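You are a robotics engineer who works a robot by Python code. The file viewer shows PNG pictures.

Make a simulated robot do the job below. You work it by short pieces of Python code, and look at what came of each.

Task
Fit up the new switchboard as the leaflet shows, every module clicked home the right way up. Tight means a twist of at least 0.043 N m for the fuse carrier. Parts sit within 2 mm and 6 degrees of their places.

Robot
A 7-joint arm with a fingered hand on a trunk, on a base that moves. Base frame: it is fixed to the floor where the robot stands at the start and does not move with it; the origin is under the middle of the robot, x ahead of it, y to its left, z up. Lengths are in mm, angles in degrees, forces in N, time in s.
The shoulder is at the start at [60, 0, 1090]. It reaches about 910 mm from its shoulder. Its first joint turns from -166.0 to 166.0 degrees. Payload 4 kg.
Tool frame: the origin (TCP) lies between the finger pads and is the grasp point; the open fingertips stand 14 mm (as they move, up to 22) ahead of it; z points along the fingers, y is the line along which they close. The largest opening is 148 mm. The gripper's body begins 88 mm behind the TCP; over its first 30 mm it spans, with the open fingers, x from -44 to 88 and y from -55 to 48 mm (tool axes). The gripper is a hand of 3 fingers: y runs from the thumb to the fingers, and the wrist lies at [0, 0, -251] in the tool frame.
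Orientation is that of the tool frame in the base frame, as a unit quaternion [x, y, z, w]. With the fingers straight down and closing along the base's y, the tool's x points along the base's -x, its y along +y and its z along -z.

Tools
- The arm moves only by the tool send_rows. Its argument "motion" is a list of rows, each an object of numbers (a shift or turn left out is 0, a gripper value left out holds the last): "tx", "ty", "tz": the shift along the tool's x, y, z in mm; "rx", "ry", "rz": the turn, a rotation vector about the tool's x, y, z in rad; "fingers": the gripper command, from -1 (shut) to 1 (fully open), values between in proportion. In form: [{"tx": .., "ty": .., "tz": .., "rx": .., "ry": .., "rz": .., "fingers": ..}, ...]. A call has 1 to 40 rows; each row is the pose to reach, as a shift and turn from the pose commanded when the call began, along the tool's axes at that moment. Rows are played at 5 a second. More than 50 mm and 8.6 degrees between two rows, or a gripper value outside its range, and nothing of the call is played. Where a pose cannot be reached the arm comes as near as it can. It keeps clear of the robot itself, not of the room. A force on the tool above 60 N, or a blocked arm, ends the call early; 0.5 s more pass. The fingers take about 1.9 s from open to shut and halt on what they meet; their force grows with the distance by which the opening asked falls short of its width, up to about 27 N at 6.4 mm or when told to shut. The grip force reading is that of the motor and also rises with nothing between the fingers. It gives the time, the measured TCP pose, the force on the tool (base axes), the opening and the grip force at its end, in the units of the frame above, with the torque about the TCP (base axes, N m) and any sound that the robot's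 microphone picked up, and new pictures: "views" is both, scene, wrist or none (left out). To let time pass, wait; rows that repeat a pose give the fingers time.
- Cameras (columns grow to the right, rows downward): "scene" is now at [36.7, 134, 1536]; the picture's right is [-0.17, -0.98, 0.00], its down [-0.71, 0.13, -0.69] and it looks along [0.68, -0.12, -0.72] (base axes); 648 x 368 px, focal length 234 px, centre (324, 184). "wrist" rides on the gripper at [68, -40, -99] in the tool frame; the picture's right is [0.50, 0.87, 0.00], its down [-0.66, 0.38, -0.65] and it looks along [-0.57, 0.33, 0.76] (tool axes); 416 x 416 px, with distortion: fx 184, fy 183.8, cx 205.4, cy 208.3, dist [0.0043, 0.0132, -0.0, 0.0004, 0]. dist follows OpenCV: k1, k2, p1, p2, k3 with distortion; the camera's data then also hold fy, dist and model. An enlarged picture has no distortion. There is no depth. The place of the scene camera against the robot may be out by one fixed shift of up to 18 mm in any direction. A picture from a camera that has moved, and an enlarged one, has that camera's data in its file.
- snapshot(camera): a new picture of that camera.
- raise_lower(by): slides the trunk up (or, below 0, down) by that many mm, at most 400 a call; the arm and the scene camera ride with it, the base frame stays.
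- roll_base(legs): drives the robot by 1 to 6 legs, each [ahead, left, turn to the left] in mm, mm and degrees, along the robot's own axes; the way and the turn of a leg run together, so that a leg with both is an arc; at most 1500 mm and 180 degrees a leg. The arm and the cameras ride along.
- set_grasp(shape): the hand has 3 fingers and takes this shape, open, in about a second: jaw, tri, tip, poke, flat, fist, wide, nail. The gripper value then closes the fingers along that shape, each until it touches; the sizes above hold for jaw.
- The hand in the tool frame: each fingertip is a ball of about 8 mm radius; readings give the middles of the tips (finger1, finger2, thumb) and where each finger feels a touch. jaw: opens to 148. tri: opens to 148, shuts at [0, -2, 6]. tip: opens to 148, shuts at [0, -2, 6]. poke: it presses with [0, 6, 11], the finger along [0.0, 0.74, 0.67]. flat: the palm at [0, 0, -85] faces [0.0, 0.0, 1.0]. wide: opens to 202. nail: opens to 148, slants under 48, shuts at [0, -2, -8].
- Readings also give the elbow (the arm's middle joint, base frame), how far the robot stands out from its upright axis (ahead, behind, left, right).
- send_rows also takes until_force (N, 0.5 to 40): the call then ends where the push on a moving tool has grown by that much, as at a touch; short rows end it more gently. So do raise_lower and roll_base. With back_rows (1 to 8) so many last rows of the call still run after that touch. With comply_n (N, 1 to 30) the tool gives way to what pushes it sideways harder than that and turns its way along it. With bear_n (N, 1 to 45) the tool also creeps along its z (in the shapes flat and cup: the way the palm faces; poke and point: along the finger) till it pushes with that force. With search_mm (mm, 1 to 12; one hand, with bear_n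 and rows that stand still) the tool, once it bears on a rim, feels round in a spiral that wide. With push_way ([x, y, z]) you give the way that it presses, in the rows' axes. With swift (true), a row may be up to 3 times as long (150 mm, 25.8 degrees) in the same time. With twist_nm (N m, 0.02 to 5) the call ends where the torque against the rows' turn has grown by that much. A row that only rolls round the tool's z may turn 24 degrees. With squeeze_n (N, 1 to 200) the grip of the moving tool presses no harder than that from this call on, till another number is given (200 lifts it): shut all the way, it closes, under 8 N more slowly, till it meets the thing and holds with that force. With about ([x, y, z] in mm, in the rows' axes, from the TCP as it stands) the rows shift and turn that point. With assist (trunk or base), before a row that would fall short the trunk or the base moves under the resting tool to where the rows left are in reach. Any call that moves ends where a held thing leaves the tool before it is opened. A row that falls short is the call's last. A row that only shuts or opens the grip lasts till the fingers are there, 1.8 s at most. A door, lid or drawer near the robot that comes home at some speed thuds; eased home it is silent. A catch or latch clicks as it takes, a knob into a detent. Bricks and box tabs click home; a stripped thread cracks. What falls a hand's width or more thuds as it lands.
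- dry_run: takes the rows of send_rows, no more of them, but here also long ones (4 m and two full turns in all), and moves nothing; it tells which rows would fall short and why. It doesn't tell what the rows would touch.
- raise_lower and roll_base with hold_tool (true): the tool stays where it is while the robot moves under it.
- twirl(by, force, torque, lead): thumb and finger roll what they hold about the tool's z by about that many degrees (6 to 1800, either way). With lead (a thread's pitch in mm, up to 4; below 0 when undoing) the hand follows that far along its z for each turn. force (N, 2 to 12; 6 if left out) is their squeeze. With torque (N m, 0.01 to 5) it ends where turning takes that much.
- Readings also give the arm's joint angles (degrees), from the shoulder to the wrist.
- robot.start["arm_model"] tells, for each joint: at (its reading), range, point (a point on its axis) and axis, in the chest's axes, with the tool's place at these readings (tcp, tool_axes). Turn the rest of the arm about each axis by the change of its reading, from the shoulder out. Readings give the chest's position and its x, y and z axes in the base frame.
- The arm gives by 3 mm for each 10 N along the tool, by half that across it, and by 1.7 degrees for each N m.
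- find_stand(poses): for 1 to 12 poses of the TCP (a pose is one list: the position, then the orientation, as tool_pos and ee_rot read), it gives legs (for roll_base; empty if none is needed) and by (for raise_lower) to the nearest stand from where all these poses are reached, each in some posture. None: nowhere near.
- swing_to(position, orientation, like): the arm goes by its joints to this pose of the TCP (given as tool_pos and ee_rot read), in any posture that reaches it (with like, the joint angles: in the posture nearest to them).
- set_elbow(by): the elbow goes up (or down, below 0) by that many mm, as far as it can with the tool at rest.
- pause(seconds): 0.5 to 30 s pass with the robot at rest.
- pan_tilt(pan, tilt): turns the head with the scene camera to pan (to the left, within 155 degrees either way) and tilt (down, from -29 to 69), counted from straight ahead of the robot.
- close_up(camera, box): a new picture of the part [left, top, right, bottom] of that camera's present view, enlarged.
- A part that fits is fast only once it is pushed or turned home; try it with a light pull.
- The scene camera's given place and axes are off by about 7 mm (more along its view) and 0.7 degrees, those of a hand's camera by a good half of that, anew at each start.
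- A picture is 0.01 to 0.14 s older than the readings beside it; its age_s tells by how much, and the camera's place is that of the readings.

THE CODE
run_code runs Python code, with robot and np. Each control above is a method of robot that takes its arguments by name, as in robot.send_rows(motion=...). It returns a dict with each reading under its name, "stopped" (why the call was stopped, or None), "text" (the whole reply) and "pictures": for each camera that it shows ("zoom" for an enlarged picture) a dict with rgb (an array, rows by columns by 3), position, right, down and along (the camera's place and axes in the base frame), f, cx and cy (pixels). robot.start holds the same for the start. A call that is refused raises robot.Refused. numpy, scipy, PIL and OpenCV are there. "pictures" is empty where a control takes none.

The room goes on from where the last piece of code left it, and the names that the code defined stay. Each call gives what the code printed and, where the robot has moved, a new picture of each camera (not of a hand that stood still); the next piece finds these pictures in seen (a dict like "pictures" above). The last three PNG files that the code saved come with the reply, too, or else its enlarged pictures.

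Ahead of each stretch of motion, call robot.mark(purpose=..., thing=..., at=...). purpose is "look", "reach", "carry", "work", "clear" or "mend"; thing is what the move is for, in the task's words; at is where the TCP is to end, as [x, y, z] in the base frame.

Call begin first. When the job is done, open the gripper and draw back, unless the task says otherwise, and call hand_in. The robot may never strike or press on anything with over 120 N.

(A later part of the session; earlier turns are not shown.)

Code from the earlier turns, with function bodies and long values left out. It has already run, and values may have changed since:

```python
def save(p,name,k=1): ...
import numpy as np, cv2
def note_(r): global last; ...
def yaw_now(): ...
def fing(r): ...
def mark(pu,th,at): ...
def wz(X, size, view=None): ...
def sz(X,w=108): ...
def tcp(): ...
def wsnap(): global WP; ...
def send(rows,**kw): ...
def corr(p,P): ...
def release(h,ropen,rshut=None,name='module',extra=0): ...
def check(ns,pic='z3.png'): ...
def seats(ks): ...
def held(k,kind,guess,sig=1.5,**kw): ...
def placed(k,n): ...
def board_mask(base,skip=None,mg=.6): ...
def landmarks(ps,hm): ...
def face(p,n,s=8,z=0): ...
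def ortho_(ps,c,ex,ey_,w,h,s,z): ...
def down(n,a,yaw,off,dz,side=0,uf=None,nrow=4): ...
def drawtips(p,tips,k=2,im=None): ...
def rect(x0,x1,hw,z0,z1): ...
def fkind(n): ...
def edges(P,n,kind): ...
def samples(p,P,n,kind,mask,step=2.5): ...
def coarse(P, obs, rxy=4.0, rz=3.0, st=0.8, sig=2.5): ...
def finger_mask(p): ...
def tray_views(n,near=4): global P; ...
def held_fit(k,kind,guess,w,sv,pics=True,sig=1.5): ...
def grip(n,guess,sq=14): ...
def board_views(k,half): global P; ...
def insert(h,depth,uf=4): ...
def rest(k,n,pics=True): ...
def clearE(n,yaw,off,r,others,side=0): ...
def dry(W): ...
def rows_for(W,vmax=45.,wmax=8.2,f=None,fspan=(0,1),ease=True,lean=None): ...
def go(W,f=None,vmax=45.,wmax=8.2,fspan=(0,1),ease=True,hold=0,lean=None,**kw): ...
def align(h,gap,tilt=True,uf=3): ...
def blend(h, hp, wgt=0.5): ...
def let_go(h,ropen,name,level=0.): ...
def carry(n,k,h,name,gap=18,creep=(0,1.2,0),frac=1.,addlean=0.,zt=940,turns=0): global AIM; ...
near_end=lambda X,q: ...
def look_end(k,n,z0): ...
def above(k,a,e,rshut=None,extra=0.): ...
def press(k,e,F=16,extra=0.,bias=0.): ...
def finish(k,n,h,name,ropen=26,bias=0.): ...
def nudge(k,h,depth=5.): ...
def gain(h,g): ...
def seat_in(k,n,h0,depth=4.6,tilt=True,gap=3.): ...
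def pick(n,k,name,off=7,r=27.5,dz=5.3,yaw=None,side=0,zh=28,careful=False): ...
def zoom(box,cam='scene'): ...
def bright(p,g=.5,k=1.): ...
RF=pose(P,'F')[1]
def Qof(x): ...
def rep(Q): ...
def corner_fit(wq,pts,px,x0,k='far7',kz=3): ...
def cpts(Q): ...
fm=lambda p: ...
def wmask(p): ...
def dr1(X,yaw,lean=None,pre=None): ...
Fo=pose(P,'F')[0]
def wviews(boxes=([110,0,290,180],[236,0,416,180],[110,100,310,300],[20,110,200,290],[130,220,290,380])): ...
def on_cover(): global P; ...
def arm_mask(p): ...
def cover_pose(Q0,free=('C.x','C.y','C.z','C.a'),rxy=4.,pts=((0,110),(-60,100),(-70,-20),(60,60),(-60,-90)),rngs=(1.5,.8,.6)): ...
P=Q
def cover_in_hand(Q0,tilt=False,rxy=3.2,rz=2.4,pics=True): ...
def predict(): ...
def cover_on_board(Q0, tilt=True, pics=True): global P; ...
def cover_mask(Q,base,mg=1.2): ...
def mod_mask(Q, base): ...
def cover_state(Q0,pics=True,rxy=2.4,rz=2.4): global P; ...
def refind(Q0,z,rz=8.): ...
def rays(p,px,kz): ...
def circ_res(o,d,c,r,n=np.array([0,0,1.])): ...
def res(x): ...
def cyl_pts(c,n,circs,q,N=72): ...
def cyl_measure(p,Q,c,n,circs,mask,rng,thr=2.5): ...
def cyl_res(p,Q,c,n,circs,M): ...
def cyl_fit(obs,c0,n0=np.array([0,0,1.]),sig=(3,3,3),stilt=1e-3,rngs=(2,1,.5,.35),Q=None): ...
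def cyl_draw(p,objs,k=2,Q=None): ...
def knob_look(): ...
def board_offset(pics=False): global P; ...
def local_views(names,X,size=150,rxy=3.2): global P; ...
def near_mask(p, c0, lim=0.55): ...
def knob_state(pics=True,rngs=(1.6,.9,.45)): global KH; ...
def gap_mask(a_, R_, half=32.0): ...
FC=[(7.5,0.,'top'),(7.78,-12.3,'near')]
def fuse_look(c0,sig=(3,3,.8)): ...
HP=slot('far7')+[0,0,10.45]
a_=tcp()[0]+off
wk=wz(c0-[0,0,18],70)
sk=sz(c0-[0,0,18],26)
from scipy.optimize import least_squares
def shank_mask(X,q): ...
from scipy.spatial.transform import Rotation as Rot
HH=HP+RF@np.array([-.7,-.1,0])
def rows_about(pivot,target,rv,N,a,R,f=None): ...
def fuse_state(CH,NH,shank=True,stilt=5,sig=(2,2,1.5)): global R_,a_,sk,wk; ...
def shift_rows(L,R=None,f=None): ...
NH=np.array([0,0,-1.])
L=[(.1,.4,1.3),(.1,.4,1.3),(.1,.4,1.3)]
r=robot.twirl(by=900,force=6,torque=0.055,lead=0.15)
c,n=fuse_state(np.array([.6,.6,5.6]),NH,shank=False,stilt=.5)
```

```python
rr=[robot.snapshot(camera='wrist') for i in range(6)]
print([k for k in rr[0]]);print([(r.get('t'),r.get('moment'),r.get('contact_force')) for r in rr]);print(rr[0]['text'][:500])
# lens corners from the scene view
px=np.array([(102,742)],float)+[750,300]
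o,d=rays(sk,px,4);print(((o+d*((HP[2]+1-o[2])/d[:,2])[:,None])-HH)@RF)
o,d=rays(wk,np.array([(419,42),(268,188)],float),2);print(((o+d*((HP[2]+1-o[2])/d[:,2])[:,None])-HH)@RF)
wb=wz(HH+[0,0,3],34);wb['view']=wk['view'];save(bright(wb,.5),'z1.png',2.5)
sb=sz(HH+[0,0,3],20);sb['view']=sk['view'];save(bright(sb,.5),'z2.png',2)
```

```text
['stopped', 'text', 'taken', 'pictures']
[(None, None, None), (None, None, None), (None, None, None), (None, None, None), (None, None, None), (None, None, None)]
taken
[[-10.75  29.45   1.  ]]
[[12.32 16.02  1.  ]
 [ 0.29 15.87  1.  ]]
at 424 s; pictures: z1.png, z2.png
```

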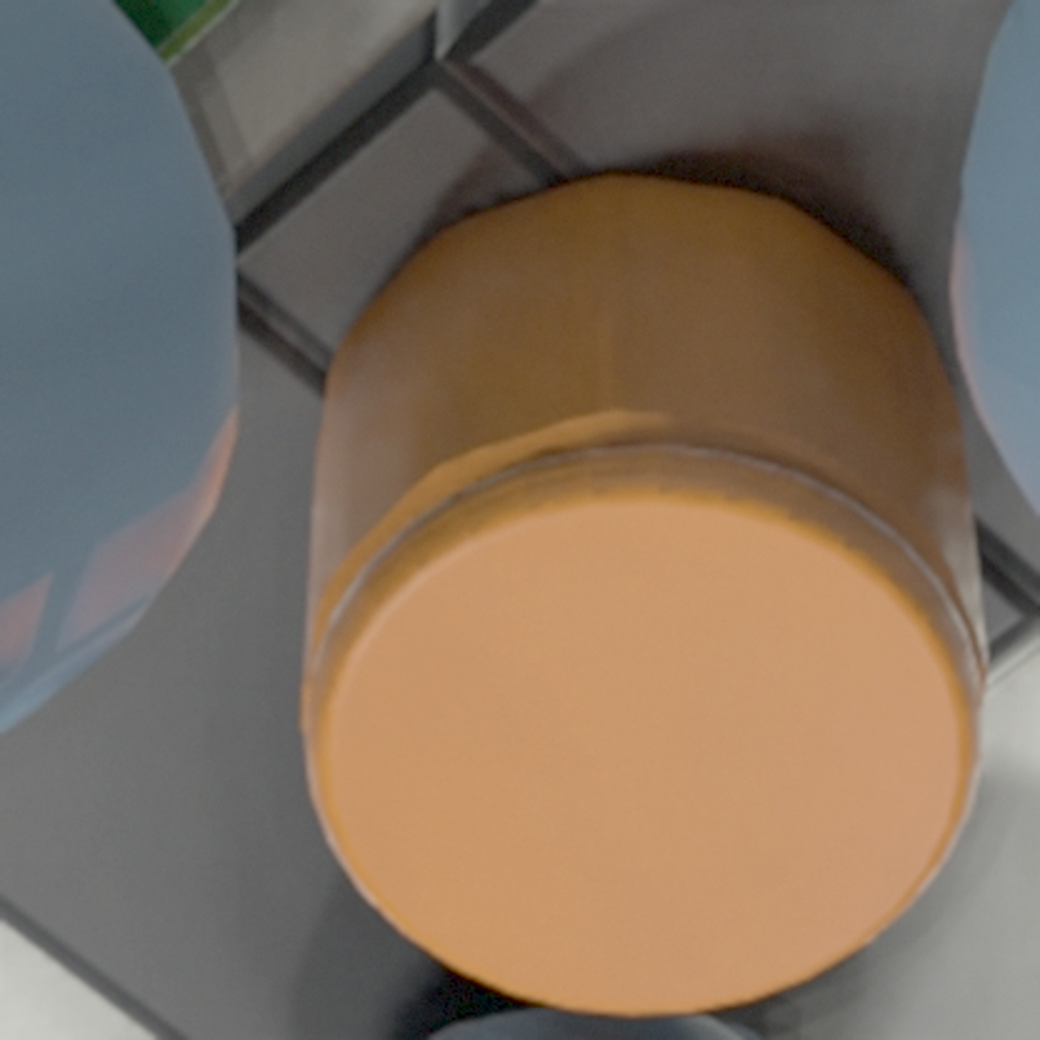

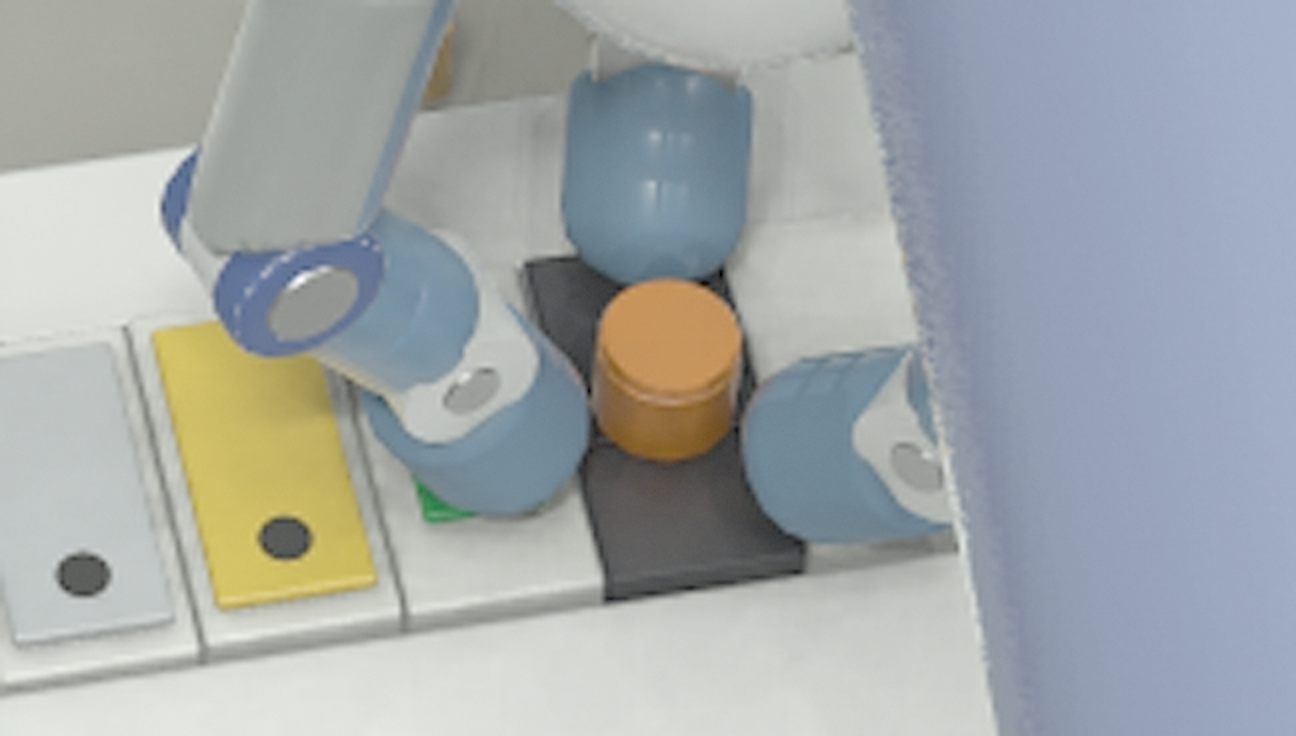

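```python
LEFT=101.11
def bearing(): return (yaw_now()+180-LEFT+180)%360-180
print(bearing())
def roll_rows(deg,step,ab=(.4,1.),dz=None,f=None):
    # deg>0 = clockwise seen from above (about the tool's z); turns about the head's axis
    N=int(np.ceil(abs(deg)/step));out=[];ab=np.array(ab)
    for i in range(1,N+1):
        t=np.radians(deg*i/N);Rm=np.array([[np.cos(t),-np.sin(t)],[np.sin(t),np.cos(t)]]);s=ab-Rm@ab
        d=dict(tx=float(s[0]),ty=float(s[1]),tz=float(dz[i-1]) if dz is not None else 0.,rz=float(t))
        if f is not None: d['fingers']=float(f)
        out.append(d)
    return out
mark('reach','fuse carrier',tcp()[0])
back=88-bearing()
rows=roll_rows(-back,back/9+1e-6,dz=[-1,-1,-1,-.6,-.2,.1,.3,.3,.3])
r=send(rows)
print(bearing())
w,s_,off=local_views(['yel','g1','dim'],HP+[0,0,5]);a_,R_=tcp();a_=a_+off;print(a_-HH,R_.T@(c-a_))
wk=wz(c-[0,0,8],64);wk['view']=w['view'];wk['tcp']=tcp();wk['tips']=last['fingertips']
save(cyl_draw(bright(wk,.6),[(c,np.array([0,0,1.]),FC)],k=2),'z1.png')
```

```text
14.315547308882316
9 rows t 425.9 tcp [689.23 240.3  895.41] yaw 9.45 tilt [-0.9  -0.18] F [0.1, 0.5, -0.4] M [0.04, -0.02, 0.01] w 20.3 ff 0.1 stop None
   tips [[15.1, 8.8, 5.9], [-15.6, 8.6, 6.3], [0.0, -17.6, 6.1]] J [3.4, 30.6, 0.4, 107.3, -0.5, 43.0, -1.7]
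   touch: [[16.1, 5.0, 14.4], -, -]
88.34178636692633
n 20 median |r| mm 0.087 share<0.4 0.75
n 20 median |r| mm 0.06 share<0.4 0.75
offset edges [0.57 0.9  2.09] dots [0.74 0.68 0.48] scene [-1.37 -0.18  0.64]
[-0.01 -2.22 16.74] [2.15 0.34 3.12]
at 426 s; pictures: scene, wrist, z1.png
```

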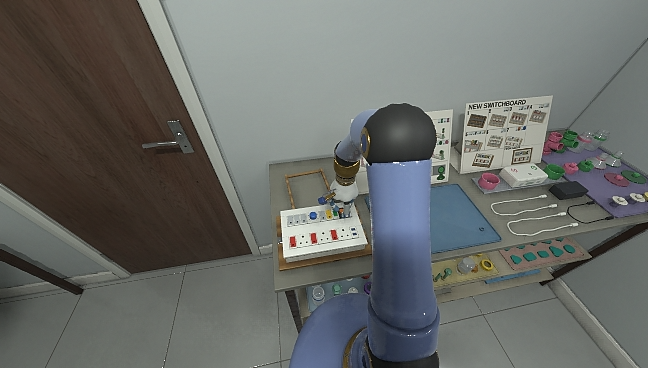

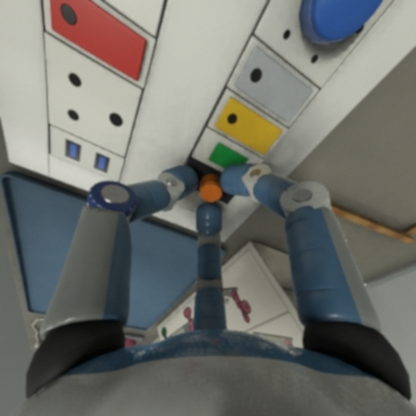

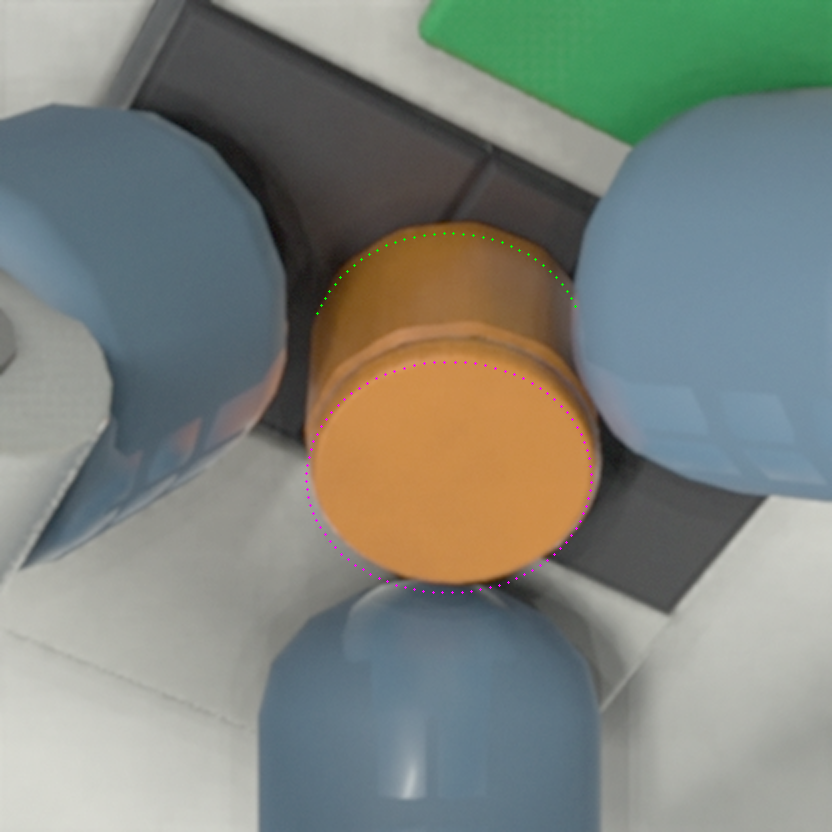

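```python
print(last['text'][:520])
raw=np.array(last['tool_pos']);Rr=Rot.from_quat(last['ee_rot']).as_matrix()
print('touch rel hole',(raw+Rr@np.array(last['touch'][0])-HH)@RF)
for t in last['fingertips']: print((raw+Rr@np.array(t)-HH)@RF)
cc,nn=cyl_fit([(wk,FC,finger_mask(wk))],c,sig=(3,3,.05),rngs=(1.5,.8,.4));print(cc-c,R_.T@(cc-a_))
cc,nn=cyl_fit([(wk,FC,finger_mask(wk))],c,sig=(3,3,5),rngs=(1.5,.8,.4));print(cc-c,R_.T@(cc-a_))
sb=sz(HH+[0,0,3],20);sb['view']=s_['view'];save(bright(sb,.6),'z2.png',2)
wb=wz(HH+[0,0,3],110);save(bright(wb,.6),'z1.png',2.5)
```

```text
t: 425.9
tool_pos: [689.2, 239.7, 897.2]
ee_rot: [0.647, 0.762, -0.006, -0.004]
contact_force: [0.1, 0.5, -0.4]
moment: [0.04, -0.02, 0.01]
grip_width: 20.3
finger_force: 0.1
shape: tip
fingertips: [[15.1, 8.8, 5.9], [-15.6, 8.6, 6.3], [0.0, -17.6, 6.1]]
touch: [[16.1, 5.0, 14.4], -, -]
joint angles: [3.4, 30.6, 0.4, 107.3, -0.5, 43.0, -1.7]
elbow: [452.5, 208.0, 1360.9]
joints allow a turn about the tool's z of: [220.0, -220.0]
trunk travel left (down, up): [-527.0, 63.0]
robot x, y, heading: [191.8, 170.2, 10.4]

touch rel hole [ 3.85 12.64  3.55]
[ 7.74 11.53 12.  ]
[  6.58 -19.15  11.65]
[-19.11  -2.75  12.2 ]
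edge points [89] median 0.09 mm
[-0.16  0.65 -0.01] [2.82 0.29 3.13]
edge points [89] median 0.07 mm
[ 0.09  0.36 -0.57] [2.49 0.49 3.69]
at 426 s; pictures: z2.png, z1.png
```

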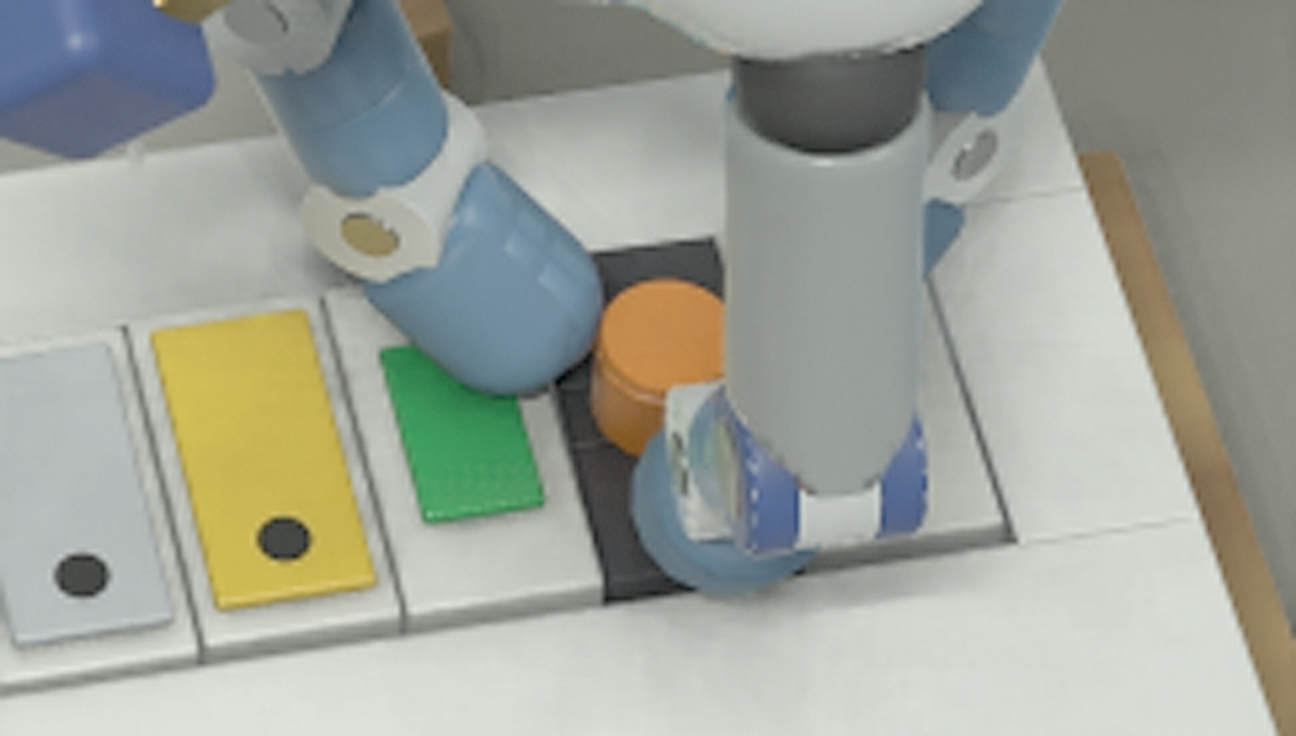

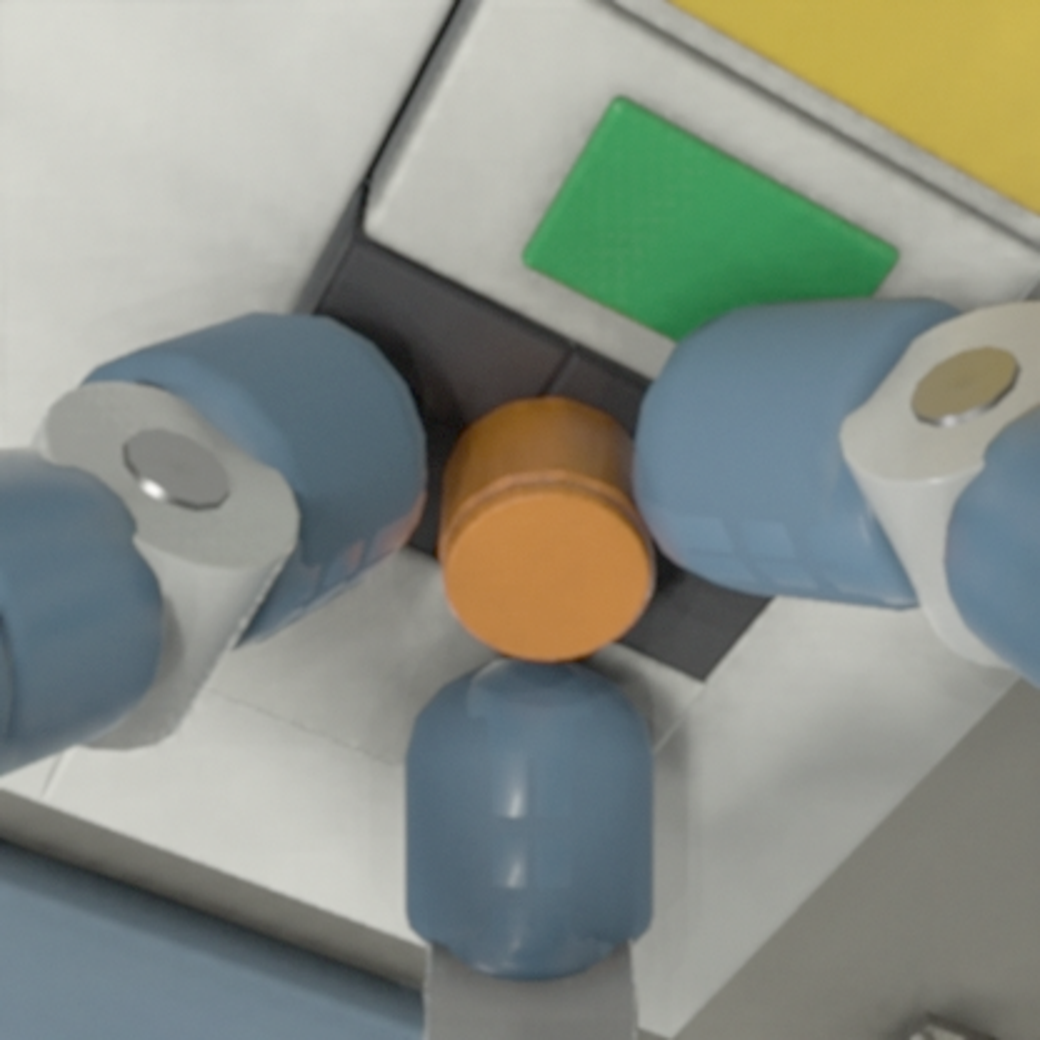

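```python
mark('reach','fuse carrier',tcp()[0]+[-.8,1.9,.8])
d=dict(tx=2.,ty=-.5,tz=-.8)
rows=[dict(d),dict(d,fingers=-1.),dict(d,fingers=-1.),dict(d,fingers=-1.)]
r=send(rows,squeeze_n=6)
print(r['text'][:420])
def look_head(name='z1.png'):
    global wk,a_,R_
    w,s_,off=local_views(['yel','g1','dim'],HP+[0,0,5]);a_,R_=tcp();a_=a_+off
    wk=wz(c-[0,0,8],64);wk['view']=w['view'];wk['tcp']=tcp();wk['tips']=last['fingertips']
    cc,nn=cyl_fit([(wk,FC,finger_mask(wk))],c,sig=(3,3,.6),rngs=(1.5,.8,.4));print('tcp-HH',a_-HH,'head-HH',cc-HH,'in hand',R_.T@(cc-a_),'bearing',bearing())
    save(bright(wk,.6),name,2);return wk
w_a=look_head()
```

```text
4 rows t 427.1 tcp [690.2  241.88 896.8 ] yaw 9.19 tilt [-0.99 -0.23] F [0.1, 0.3, 0.6] M [0.0, -0.06, -0.03] w 12.1 ff 5.8 stop None
   tips [[12.2, 6.3, 6.6], [-12.0, 6.7, 6.1], [-0.3, -13.7, 5.0]] J [3.1, 30.6, 0.4, 107.2, -0.4, 43.1, -1.3]
   mean force: [0.53, 0.12, -0.21]
   touch: [[7.1, 3.6, 6.6], [-8.0, 4.9, 5.7], [-0.2, -8.0, 5.5]]
t: 427.1
tool_pos: [690.2, 242.8, 897.3]
ee_rot: [0.647, 0.763, -0.007, -0.005]
contact_force: [0.1, 0.3, 0.6]
mean force: [0.53, 0.12, -0.21]
moment: [0.0, -0.06, -0.03]
grip_width: 12.1
finger_force: 5.8
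shape: tip
fingertips: [[12.2, 6.3, 6.6], [-12.0, 6.7, 6.1], [-0.3, -13.7, 5.0]]
touch: [[7.1, 3.6, 6.6], [-8.0, 4.9, 5.7], [-0.2, -8.0, 5.5]]
joint angles: [3.1, 30.6, 0.4, 107.2, -0.4, 43.1, -1.3]
elbow: [450.8, 
n 30 median |r| mm 0.062 share<0.4 0.83
n 20 median |r| mm 0.066 share<0.4 0.75
offset edges [-0.27  1.41  1.06] dots [-0.07  1.5   0.8 ] scene [-1.03 -0.13  0.88]
edge points [39] median 0.09 mm
tcp-HH [ 0.15  0.18 18.45] head-HH [ 0.23  0.52 14.14] in hand [0.33 0.2  4.3 ] bearing 88.08088436400226
at 427 s; pictures: scene, wrist, z1.png
```

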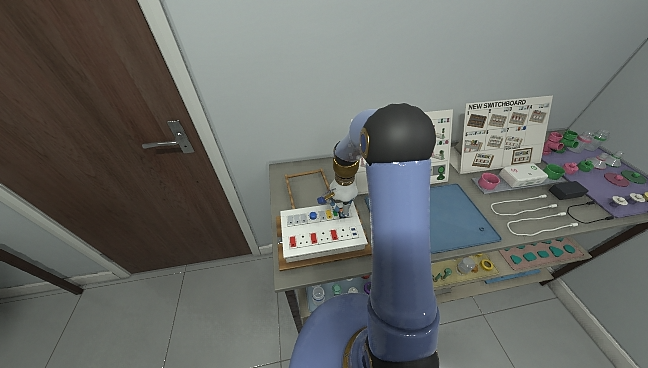

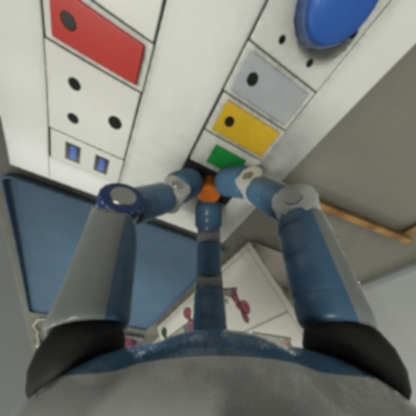

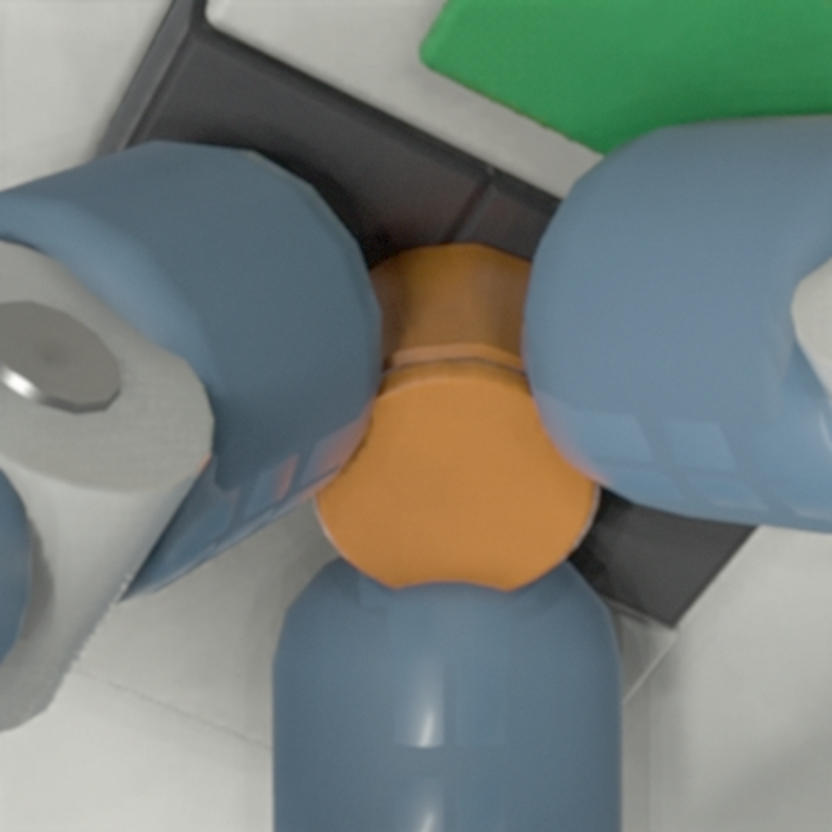

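```python
mark('work','fuse carrier',tcp()[0])
rows=roll_rows(57,3,ab=(.3,.5))
for i,d in enumerate(rows): d['tx']-=1.2*(i+1)/len(rows)
r=send(rows,twist_nm=0.055)
print(r['text'][:700])
w_b=look_head()
```

```text
19 rows t 431.1 tcp [690.32 242.87 897.9 ] yaw -20.44 tilt [-0.7  -0.26] F [1.0, 2.4, 1.2] M [0.0, -0.04, 0.1] w 12.7 ff 5.8 stop stopped in row 11: the torque grew by the amount asked; the commanded pose is now the measured one
   tips [[10.6, 6.1, 5.8], [-12.0, 6.7, 6.1], [-0.3, -13.7, 5.0]] J [-2.6, 30.7, -6.8, 107.4, 4.9, 43.0, 24.1]
   touch: [[5.9, 4.6, 6.6], [-8.5, 2.9, 5.6], [0.1, -8.1, 5.2]]
   stopped in row 11: the torque grew by the amount asked; the commanded pose is now the measured one
t: 431.1
tool_pos: [690.6, 243.0, 897.3]
ee_rot: [0.822, 0.57, -0.005, -0.002]
contact_force: [1.0, 2.4, 1.2]
moment: [0.0, -0.04, 0.1]
grip_width: 12.7
finger_force: 5.8
shape: tip
fingertips: [[10.6, 6.1, 5.8], [-12.0, 6.7, 6.1], [-0.3, -13.7, 5.0]]
touch: [[5.9, 4.6, 6.6], [-8.5, 2.9, 5.6], [0.1, -8.1, 5.2]]
joint angles: [-2.6, 30.7, -6.8, 107.4, 4.9, 43.0, 24.1]
elbow: [450.0, 225.8, 1363.0]
joints allow a turn about the tool's z of: [190.0, -250.0]
trunk travel left (down, up): [-527.0, 63.0]
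robot x, y, heading: [191.8, 170.3, 10.4]
stands out: [557.0, 351.0, 325.0, 320.0]
chest position: [190.2, 171.7, 1091.7]
chest axes: [[0.9835, 0.1808, -0.0002], [-0.1808, 0.9835, -0.0002], [0.000
n 20 median |r| mm 0.028 share<0.4 0.75
n 20 median |r| mm 0.062 share<0.4 0.75
offset edges [-0.14  0.95  0.55] dots [-0.35  0.88  0.01] scene [-1.04 -0.14  0.87]
edge points [31] median 0.08 mm
tcp-HH [-0.01  0.55 18.76] head-HH [-0.43  0.15 13.86] in hand [-0.49 -0.21  4.91] bearing 58.452747329251
at 431 s; pictures: scene, wrist, z1.png
```

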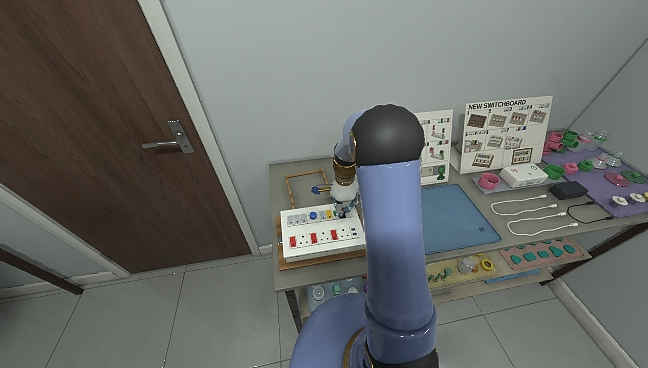

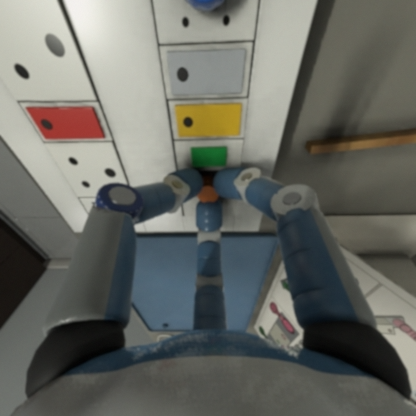

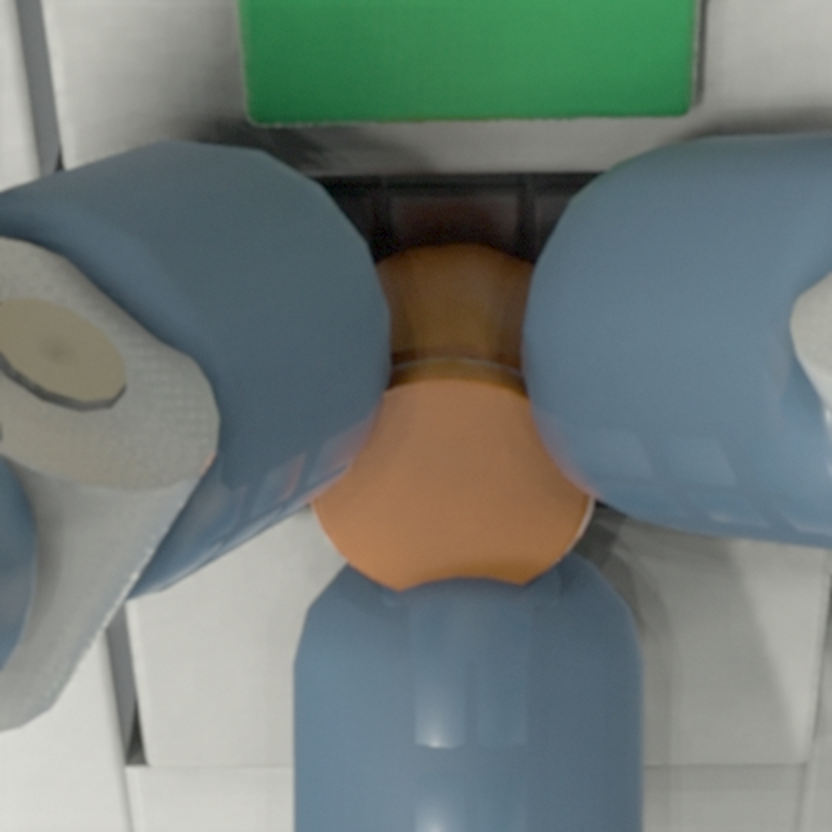

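```python
def held(n=8):
    M=[];F=[]
    for i in range(n):
        r=robot.pause(seconds=.5);M.append(r['moment']);F.append(r.get('mean force',r.get('mean_force',r['contact_force'])))
    note_(r);wsnap();M=np.array(M);print('Mz',M[:,2],'mean',M.mean(0).round(3),'sd',M.std(0).round(3),'F',np.mean(F,0));print(r['text'][:330]);return M
M1=held(8)
```

```text
Mz [0.07 0.09 0.03 0.06 0.02 0.02 0.06 0.08] mean [-0.01 -0.01  0.05] sd [0.01 0.02 0.03] F [1.62 0.6  0.08]
t: 435.1
tool_pos: [690.6, 242.9, 897.5]
ee_rot: [0.822, 0.569, -0.006, -0.002]
contact_force: [1.5, 0.4, 0.8]
mean force: [0.61, 0.11, 0.05]
moment: [-0.02, -0.01, 0.08]
grip_width: 13.0
finger_force: 5.7
shape: tip
fingertips: [[10.6, 6.1, 5.8], [-12.0, 6.0, 6.2], [-0.3, -13.7, 5.0]]
touch: [[6.4, 3.4, 6.4], [-7.4, 3.6, 6.1],
at 435 s; pictures: scene, wrist
```

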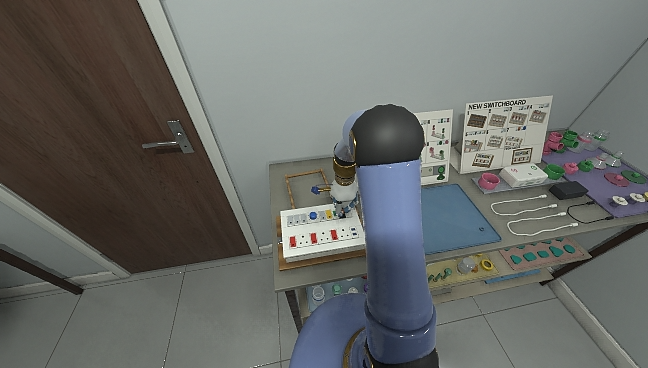

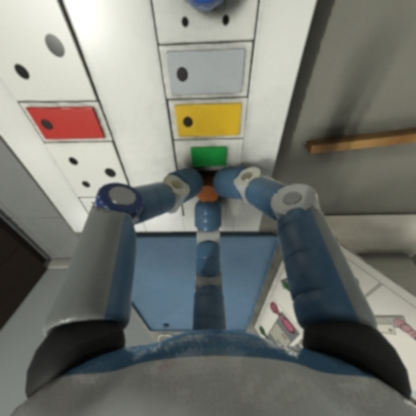

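```python
mark('work','fuse carrier',tcp()[0])
w_c=wz(c-[0,0,6],34)
rows=roll_rows(4.5,1.5,ab=(0,0))
r=send(rows,twist_nm=0.04)
M2=held(10)
w_d=wz(c-[0,0,6],34)
save(np.hstack([bright(w_c,.5)['rgb'],bright(w_d,.5)['rgb']]),'z1.png',2)
print(yaw_now())
```

```text
3 rows t 436.0 tcp [690.96 242.78 898.37] yaw -24.99 tilt [-0.72 -0.26] F [0.2, -1.6, 0.9] M [0.01, -0.02, 0.06] w 13.0 ff 5.7 stop None
   tips [[11.6, 5.3, 5.8], [-12.0, 6.0, 6.2], [-0.3, -13.7, 5.0]] J [-3.6, 30.8, -7.9, 107.2, 5.6, 43.2, 28.0]
   touch: [[5.5, 3.0, 6.1], [-7.4, 3.8, 5.6], [-0.4, -8.2, 5.0]]
Mz [0.11 0.06 0.07 0.06 0.04 0.05 0.05 0.06 0.08 0.06] mean [-0.03 -0.    0.06] sd [0.02 0.02 0.02] F [ 0.1  -1.32  0.33]
t: 441.1
tool_pos: [689.4, 242.3, 897.5]
ee_rot: [0.843, 0.538, -0.007, -0.002]
contact_force: [-1.0, -1.3, -0.1]
mean force: [-0.34, -1.87, -0.06]
moment: [-0.03, 0.03, 0.06]
grip_width: 13.9
finger_force: 6.4
shape: tip
fingertips: [[12.2, 5.8, 5.2], [-11.8, 6.0, 4.5], [-0.3, -13.7, 5.0]]
touch: [[5.5, 3.4, 5.4], [-7.2, 4.0, 6
-24.99776600511901
at 441 s; pictures: scene, wrist, z1.png
```

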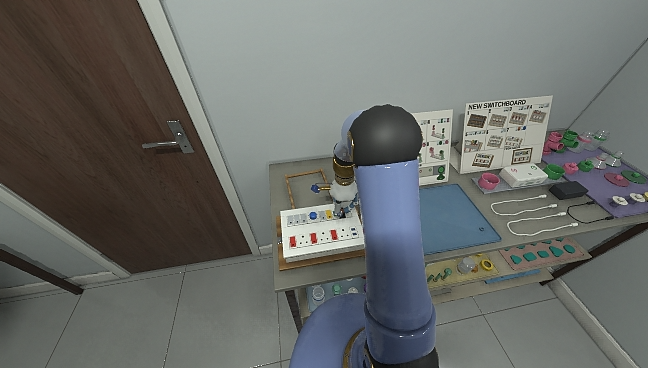

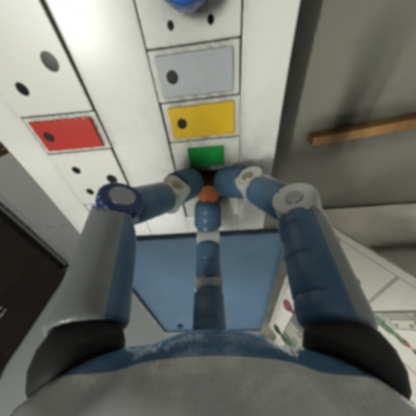

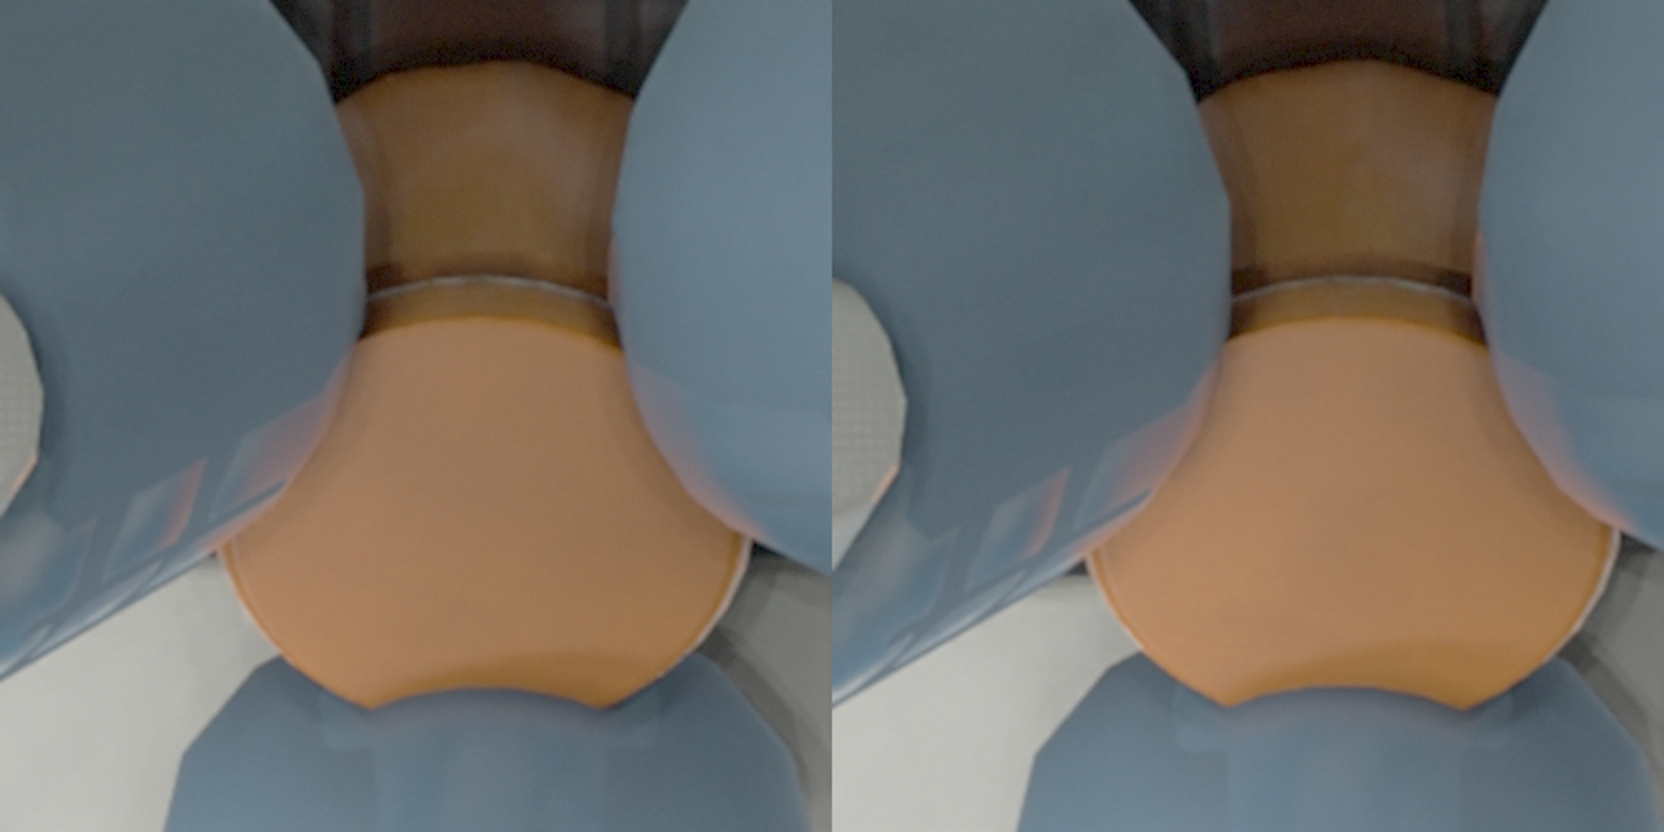

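```python
mark('clear','fuse carrier',tcp()[0]+[0,0,26])
fo=float(fing(24));print(fo)
rows=[dict(tz=-1.,fingers=float(fing(18))),dict(tz=-5.,fingers=fo),dict(tz=-15.,fingers=fo),dict(tz=-26.,fingers=fo)]
r=send(rows)
w,s_,off=local_views(['yel','g1','dim'],HP+[0,0,5]);a_,R_=tcp();a_=a_+off
wk=wz(HH+[0,0,5],48);wk['view']=w['view'];wk['tcp']=tcp();wk['tips']=last['fingertips']
sk=sz(HH+[0,0,5],40);sk['view']=s_['view']
save(bright(wk,.5),'z1.png',3);save(bright(sk,.5)['rgb'][70:290,200:450],'z2.png',5)
```

```text
-0.5675675675675675
4 rows t 442.3 tcp [691.63 242.09 923.38] yaw -24.95 tilt [-0.77 -0.19] F [-0.1, -0.5, 0.5] M [0.0, 0.01, 0.0] w 31.8 ff 0.0 stop None
   tips [[20.9, 10.3, 4.9], [-20.3, 10.3, 6.4], [0.4, -23.8, 5.8]] J [-3.7, 27.9, -8.3, 106.4, 5.1, 46.7, 28.2]
n 40 median |r| mm 0.027 share<0.4 0.75
n 20 median |r| mm 0.063 share<0.4 0.75
offset edges [-1.1   0.5   0.76] dots [-1.32  0.51  0.64] scene [-1.05 -0.12  0.86]
at 442 s; pictures: scene, wrist, z1.png, z2.png
```

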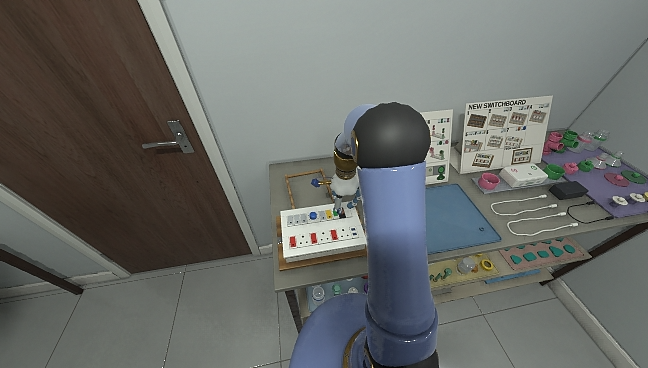

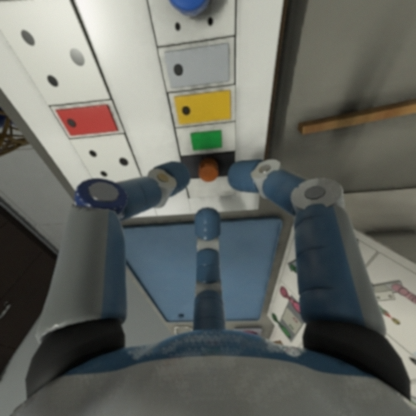

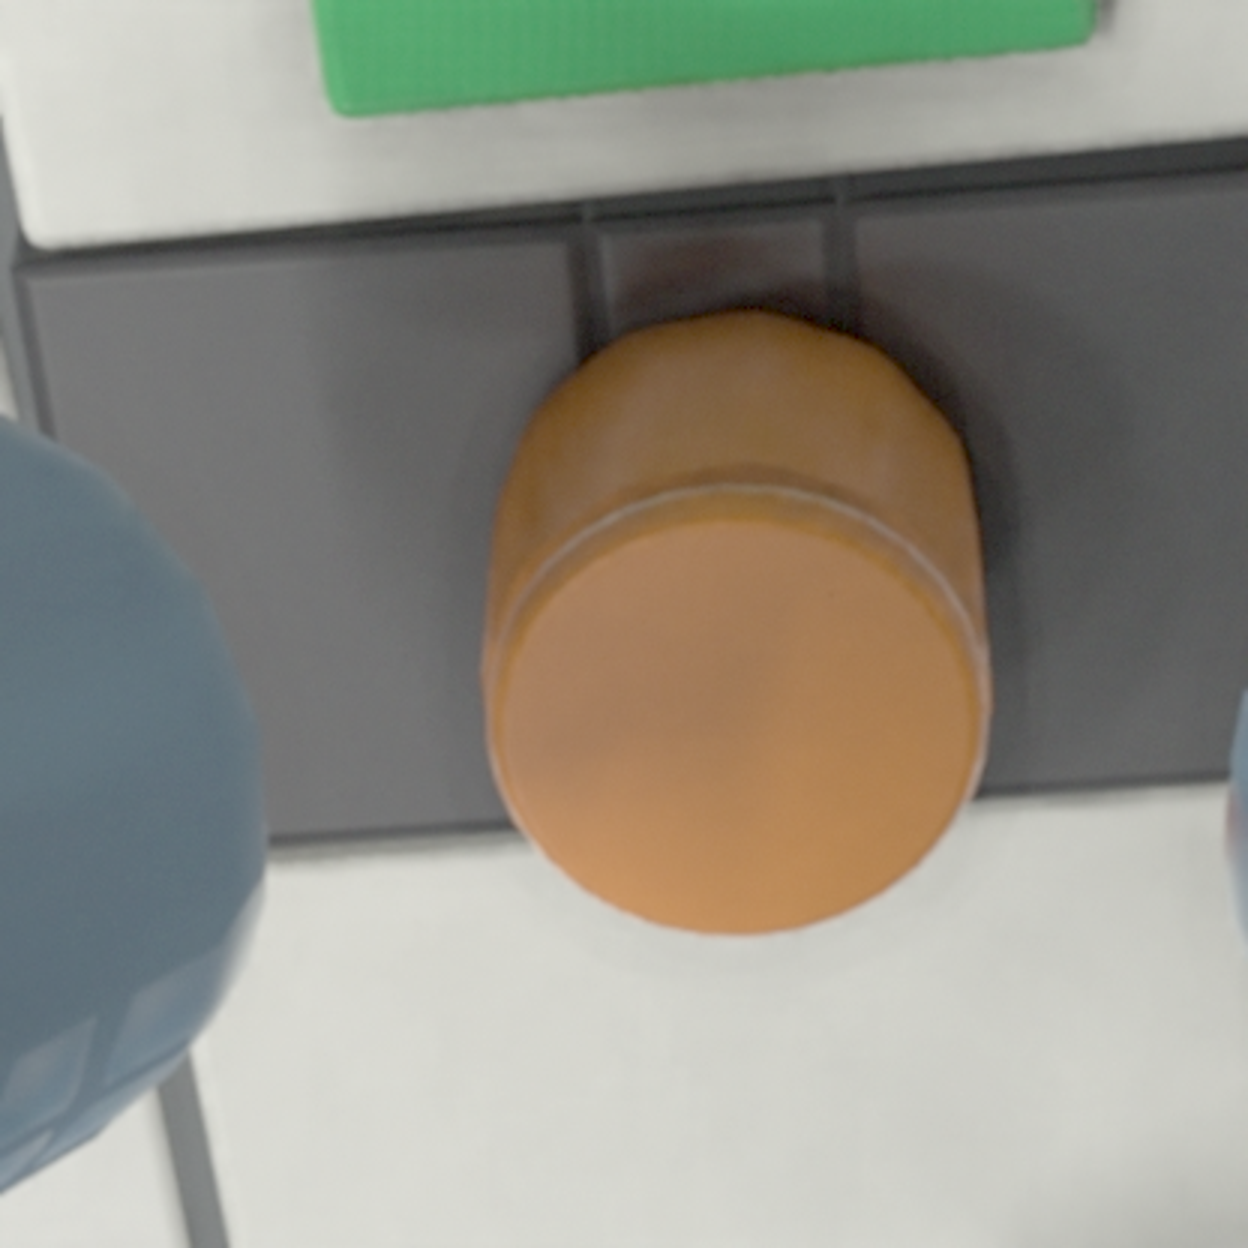

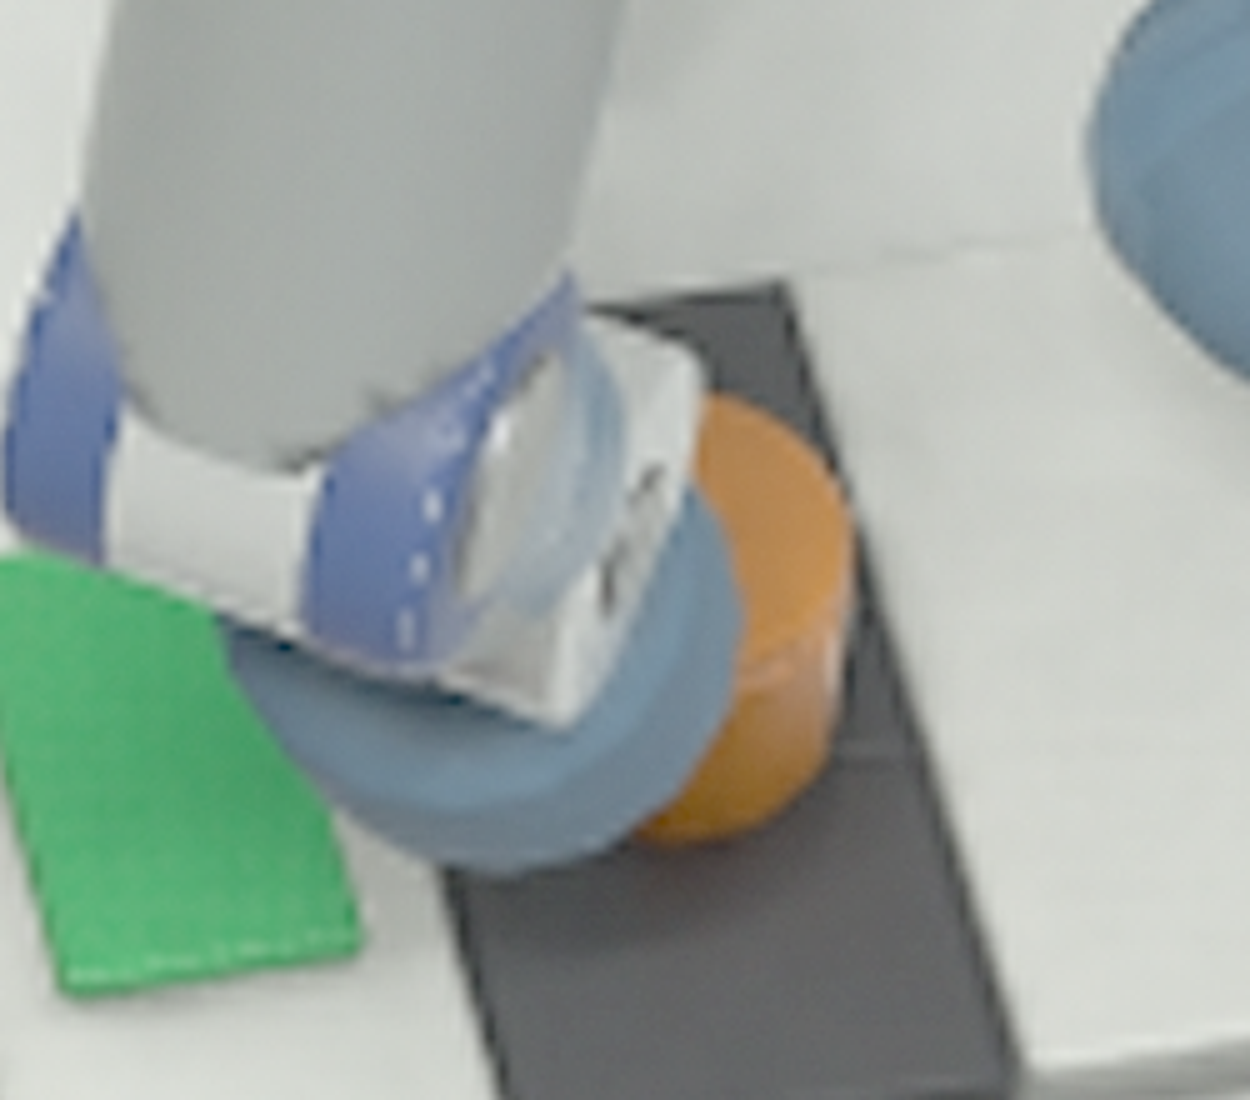

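```python
def onface(p,px,k,dz=0):
    o,d=rays(p,np.array(px,float),k);return ((o+d*((HH[2]+dz-o[2])/d[:,2])[:,None])-HH)@RF
pts=dict(Ledge=[(300,248),(590,220),(840,200),(1200,165)],Redge=[(300,852),(500,838),(1000,797),(1200,786)],groove=[(590,300),(846,290)],
 headcorner=[(752,308),(876,346),(958,432),(625,334),(535,408)],lens=[(345,116),(1090,42)],greenedge=[(300,230),(1200,140)])
for k,v in pts.items(): print(k,onface(wk,v,3)[:,:2].round(2).tolist())
print('cam',(corr(wk,P)['position']-HH)@RF)
for dz in (0,.5,1,1.5,2):
    X=onface(wk,pts['headcorner'],3,dz)[:,:2]
    f=least_squares(lambda x:np.linalg.norm(X-x,axis=1)-7.95,[0,0]);print(dz,f.x,f.fun.round(2))
cc,nn=cyl_fit([(wk,FC,None)],c,sig=(3,3,5),rngs=(1.5,.8,.4));print((cc-HH)@RF)
for h in (12,12.5,13,13.5,14):
    cc,nn=cyl_fit([(wk,FC[:1],None)],np.r_[c[:2],HH[2]+h],sig=(3,3,.01),rngs=(1.5,.8,.4));print((cc-HH)@RF)
```

```text
Ledge [[-12.99, 11.01], [-3.67, 11.04], [4.27, 10.92], [15.6, 10.97]]
Redge [[-16.46, -11.14], [-9.42, -11.25], [8.0, -11.27], [14.88, -11.5]]
groove [[-3.99, 8.34], [4.21, 7.88]]
headcorner [[1.16, 7.56], [5.02, 5.86], [7.45, 2.59], [-3.0, 7.07], [-6.21, 4.78]]
lens [[-10.9, 15.2], [12.36, 15.28]]
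greenedge [[-12.89, 11.61], [15.63, 11.79]]
cam [  7.85  76.06 143.38]
0 [-0.01 -0.28] [-0.02 -0.01  0.05 -0.02  0.05]
0.5 [ 0.01 -0.05] [-0.02 -0.01  0.03 -0.02  0.04]
1 [0.03 0.19] [-0.01 -0.01  0.02 -0.01  0.03]
1.5 [0.06 0.42] [-0.   -0.    0.01 -0.01  0.02]
2 [0.08 0.65] [ 0.   -0.    0.   -0.01  0.01]
edge points [91] median 0.09 mm
[ 0.15  0.65 14.55]
edge points [61] median 0.06 mm
[ 0.02 -1.   12.  ]
edge points [57] median 0.10 mm
[ 0.14 -0.65 12.5 ]
edge points [58] median 0.12 mm
[ 0.22 -0.31 13.  ]
edge points [58] median 0.14 mm
[ 0.3   0.03 13.5 ]
edge points [52] median 0.12 mm
[ 0.31  0.33 14.  ]
at 442 s; pictures: none, as the robot has not moved
```

```python
p0=tcp()[0];y0=yaw_now()
W=[(p0[0],p0[1]-8,985,y0),(675,170,1050,y0)]
mark('clear','fuse carrier',[675,170,1050])
r=go(W,f=1.0,fspan=(.1,1))
sb=sz(Fo+RF@np.array([10,0,10]),108);save(bright(sb,.9),'z1.png',2.5)
wb=wz(Fo+RF@np.array([10,0,10]),230);save(bright(wb,.9),'z2.png',3)
```

```text
5 rows t 443.9 tcp [ 674.03  169.46 1051.29] yaw -25.00 tilt [0.19 0.02] F [0.5, 0.1, 1.2] M [-0.04, 0.02, 0.01] w 147.9 ff 0.0 stop None
   tips [[70.8, 41.3, 6.5], [-70.9, 40.5, 6.7], [-0.1, -83.1, 6.2]] J [2.2, 14.0, -12.0, 102.3, 3.2, 63.9, 20.2]
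at 444 s; pictures: scene, wrist, z1.png, z2.png
```

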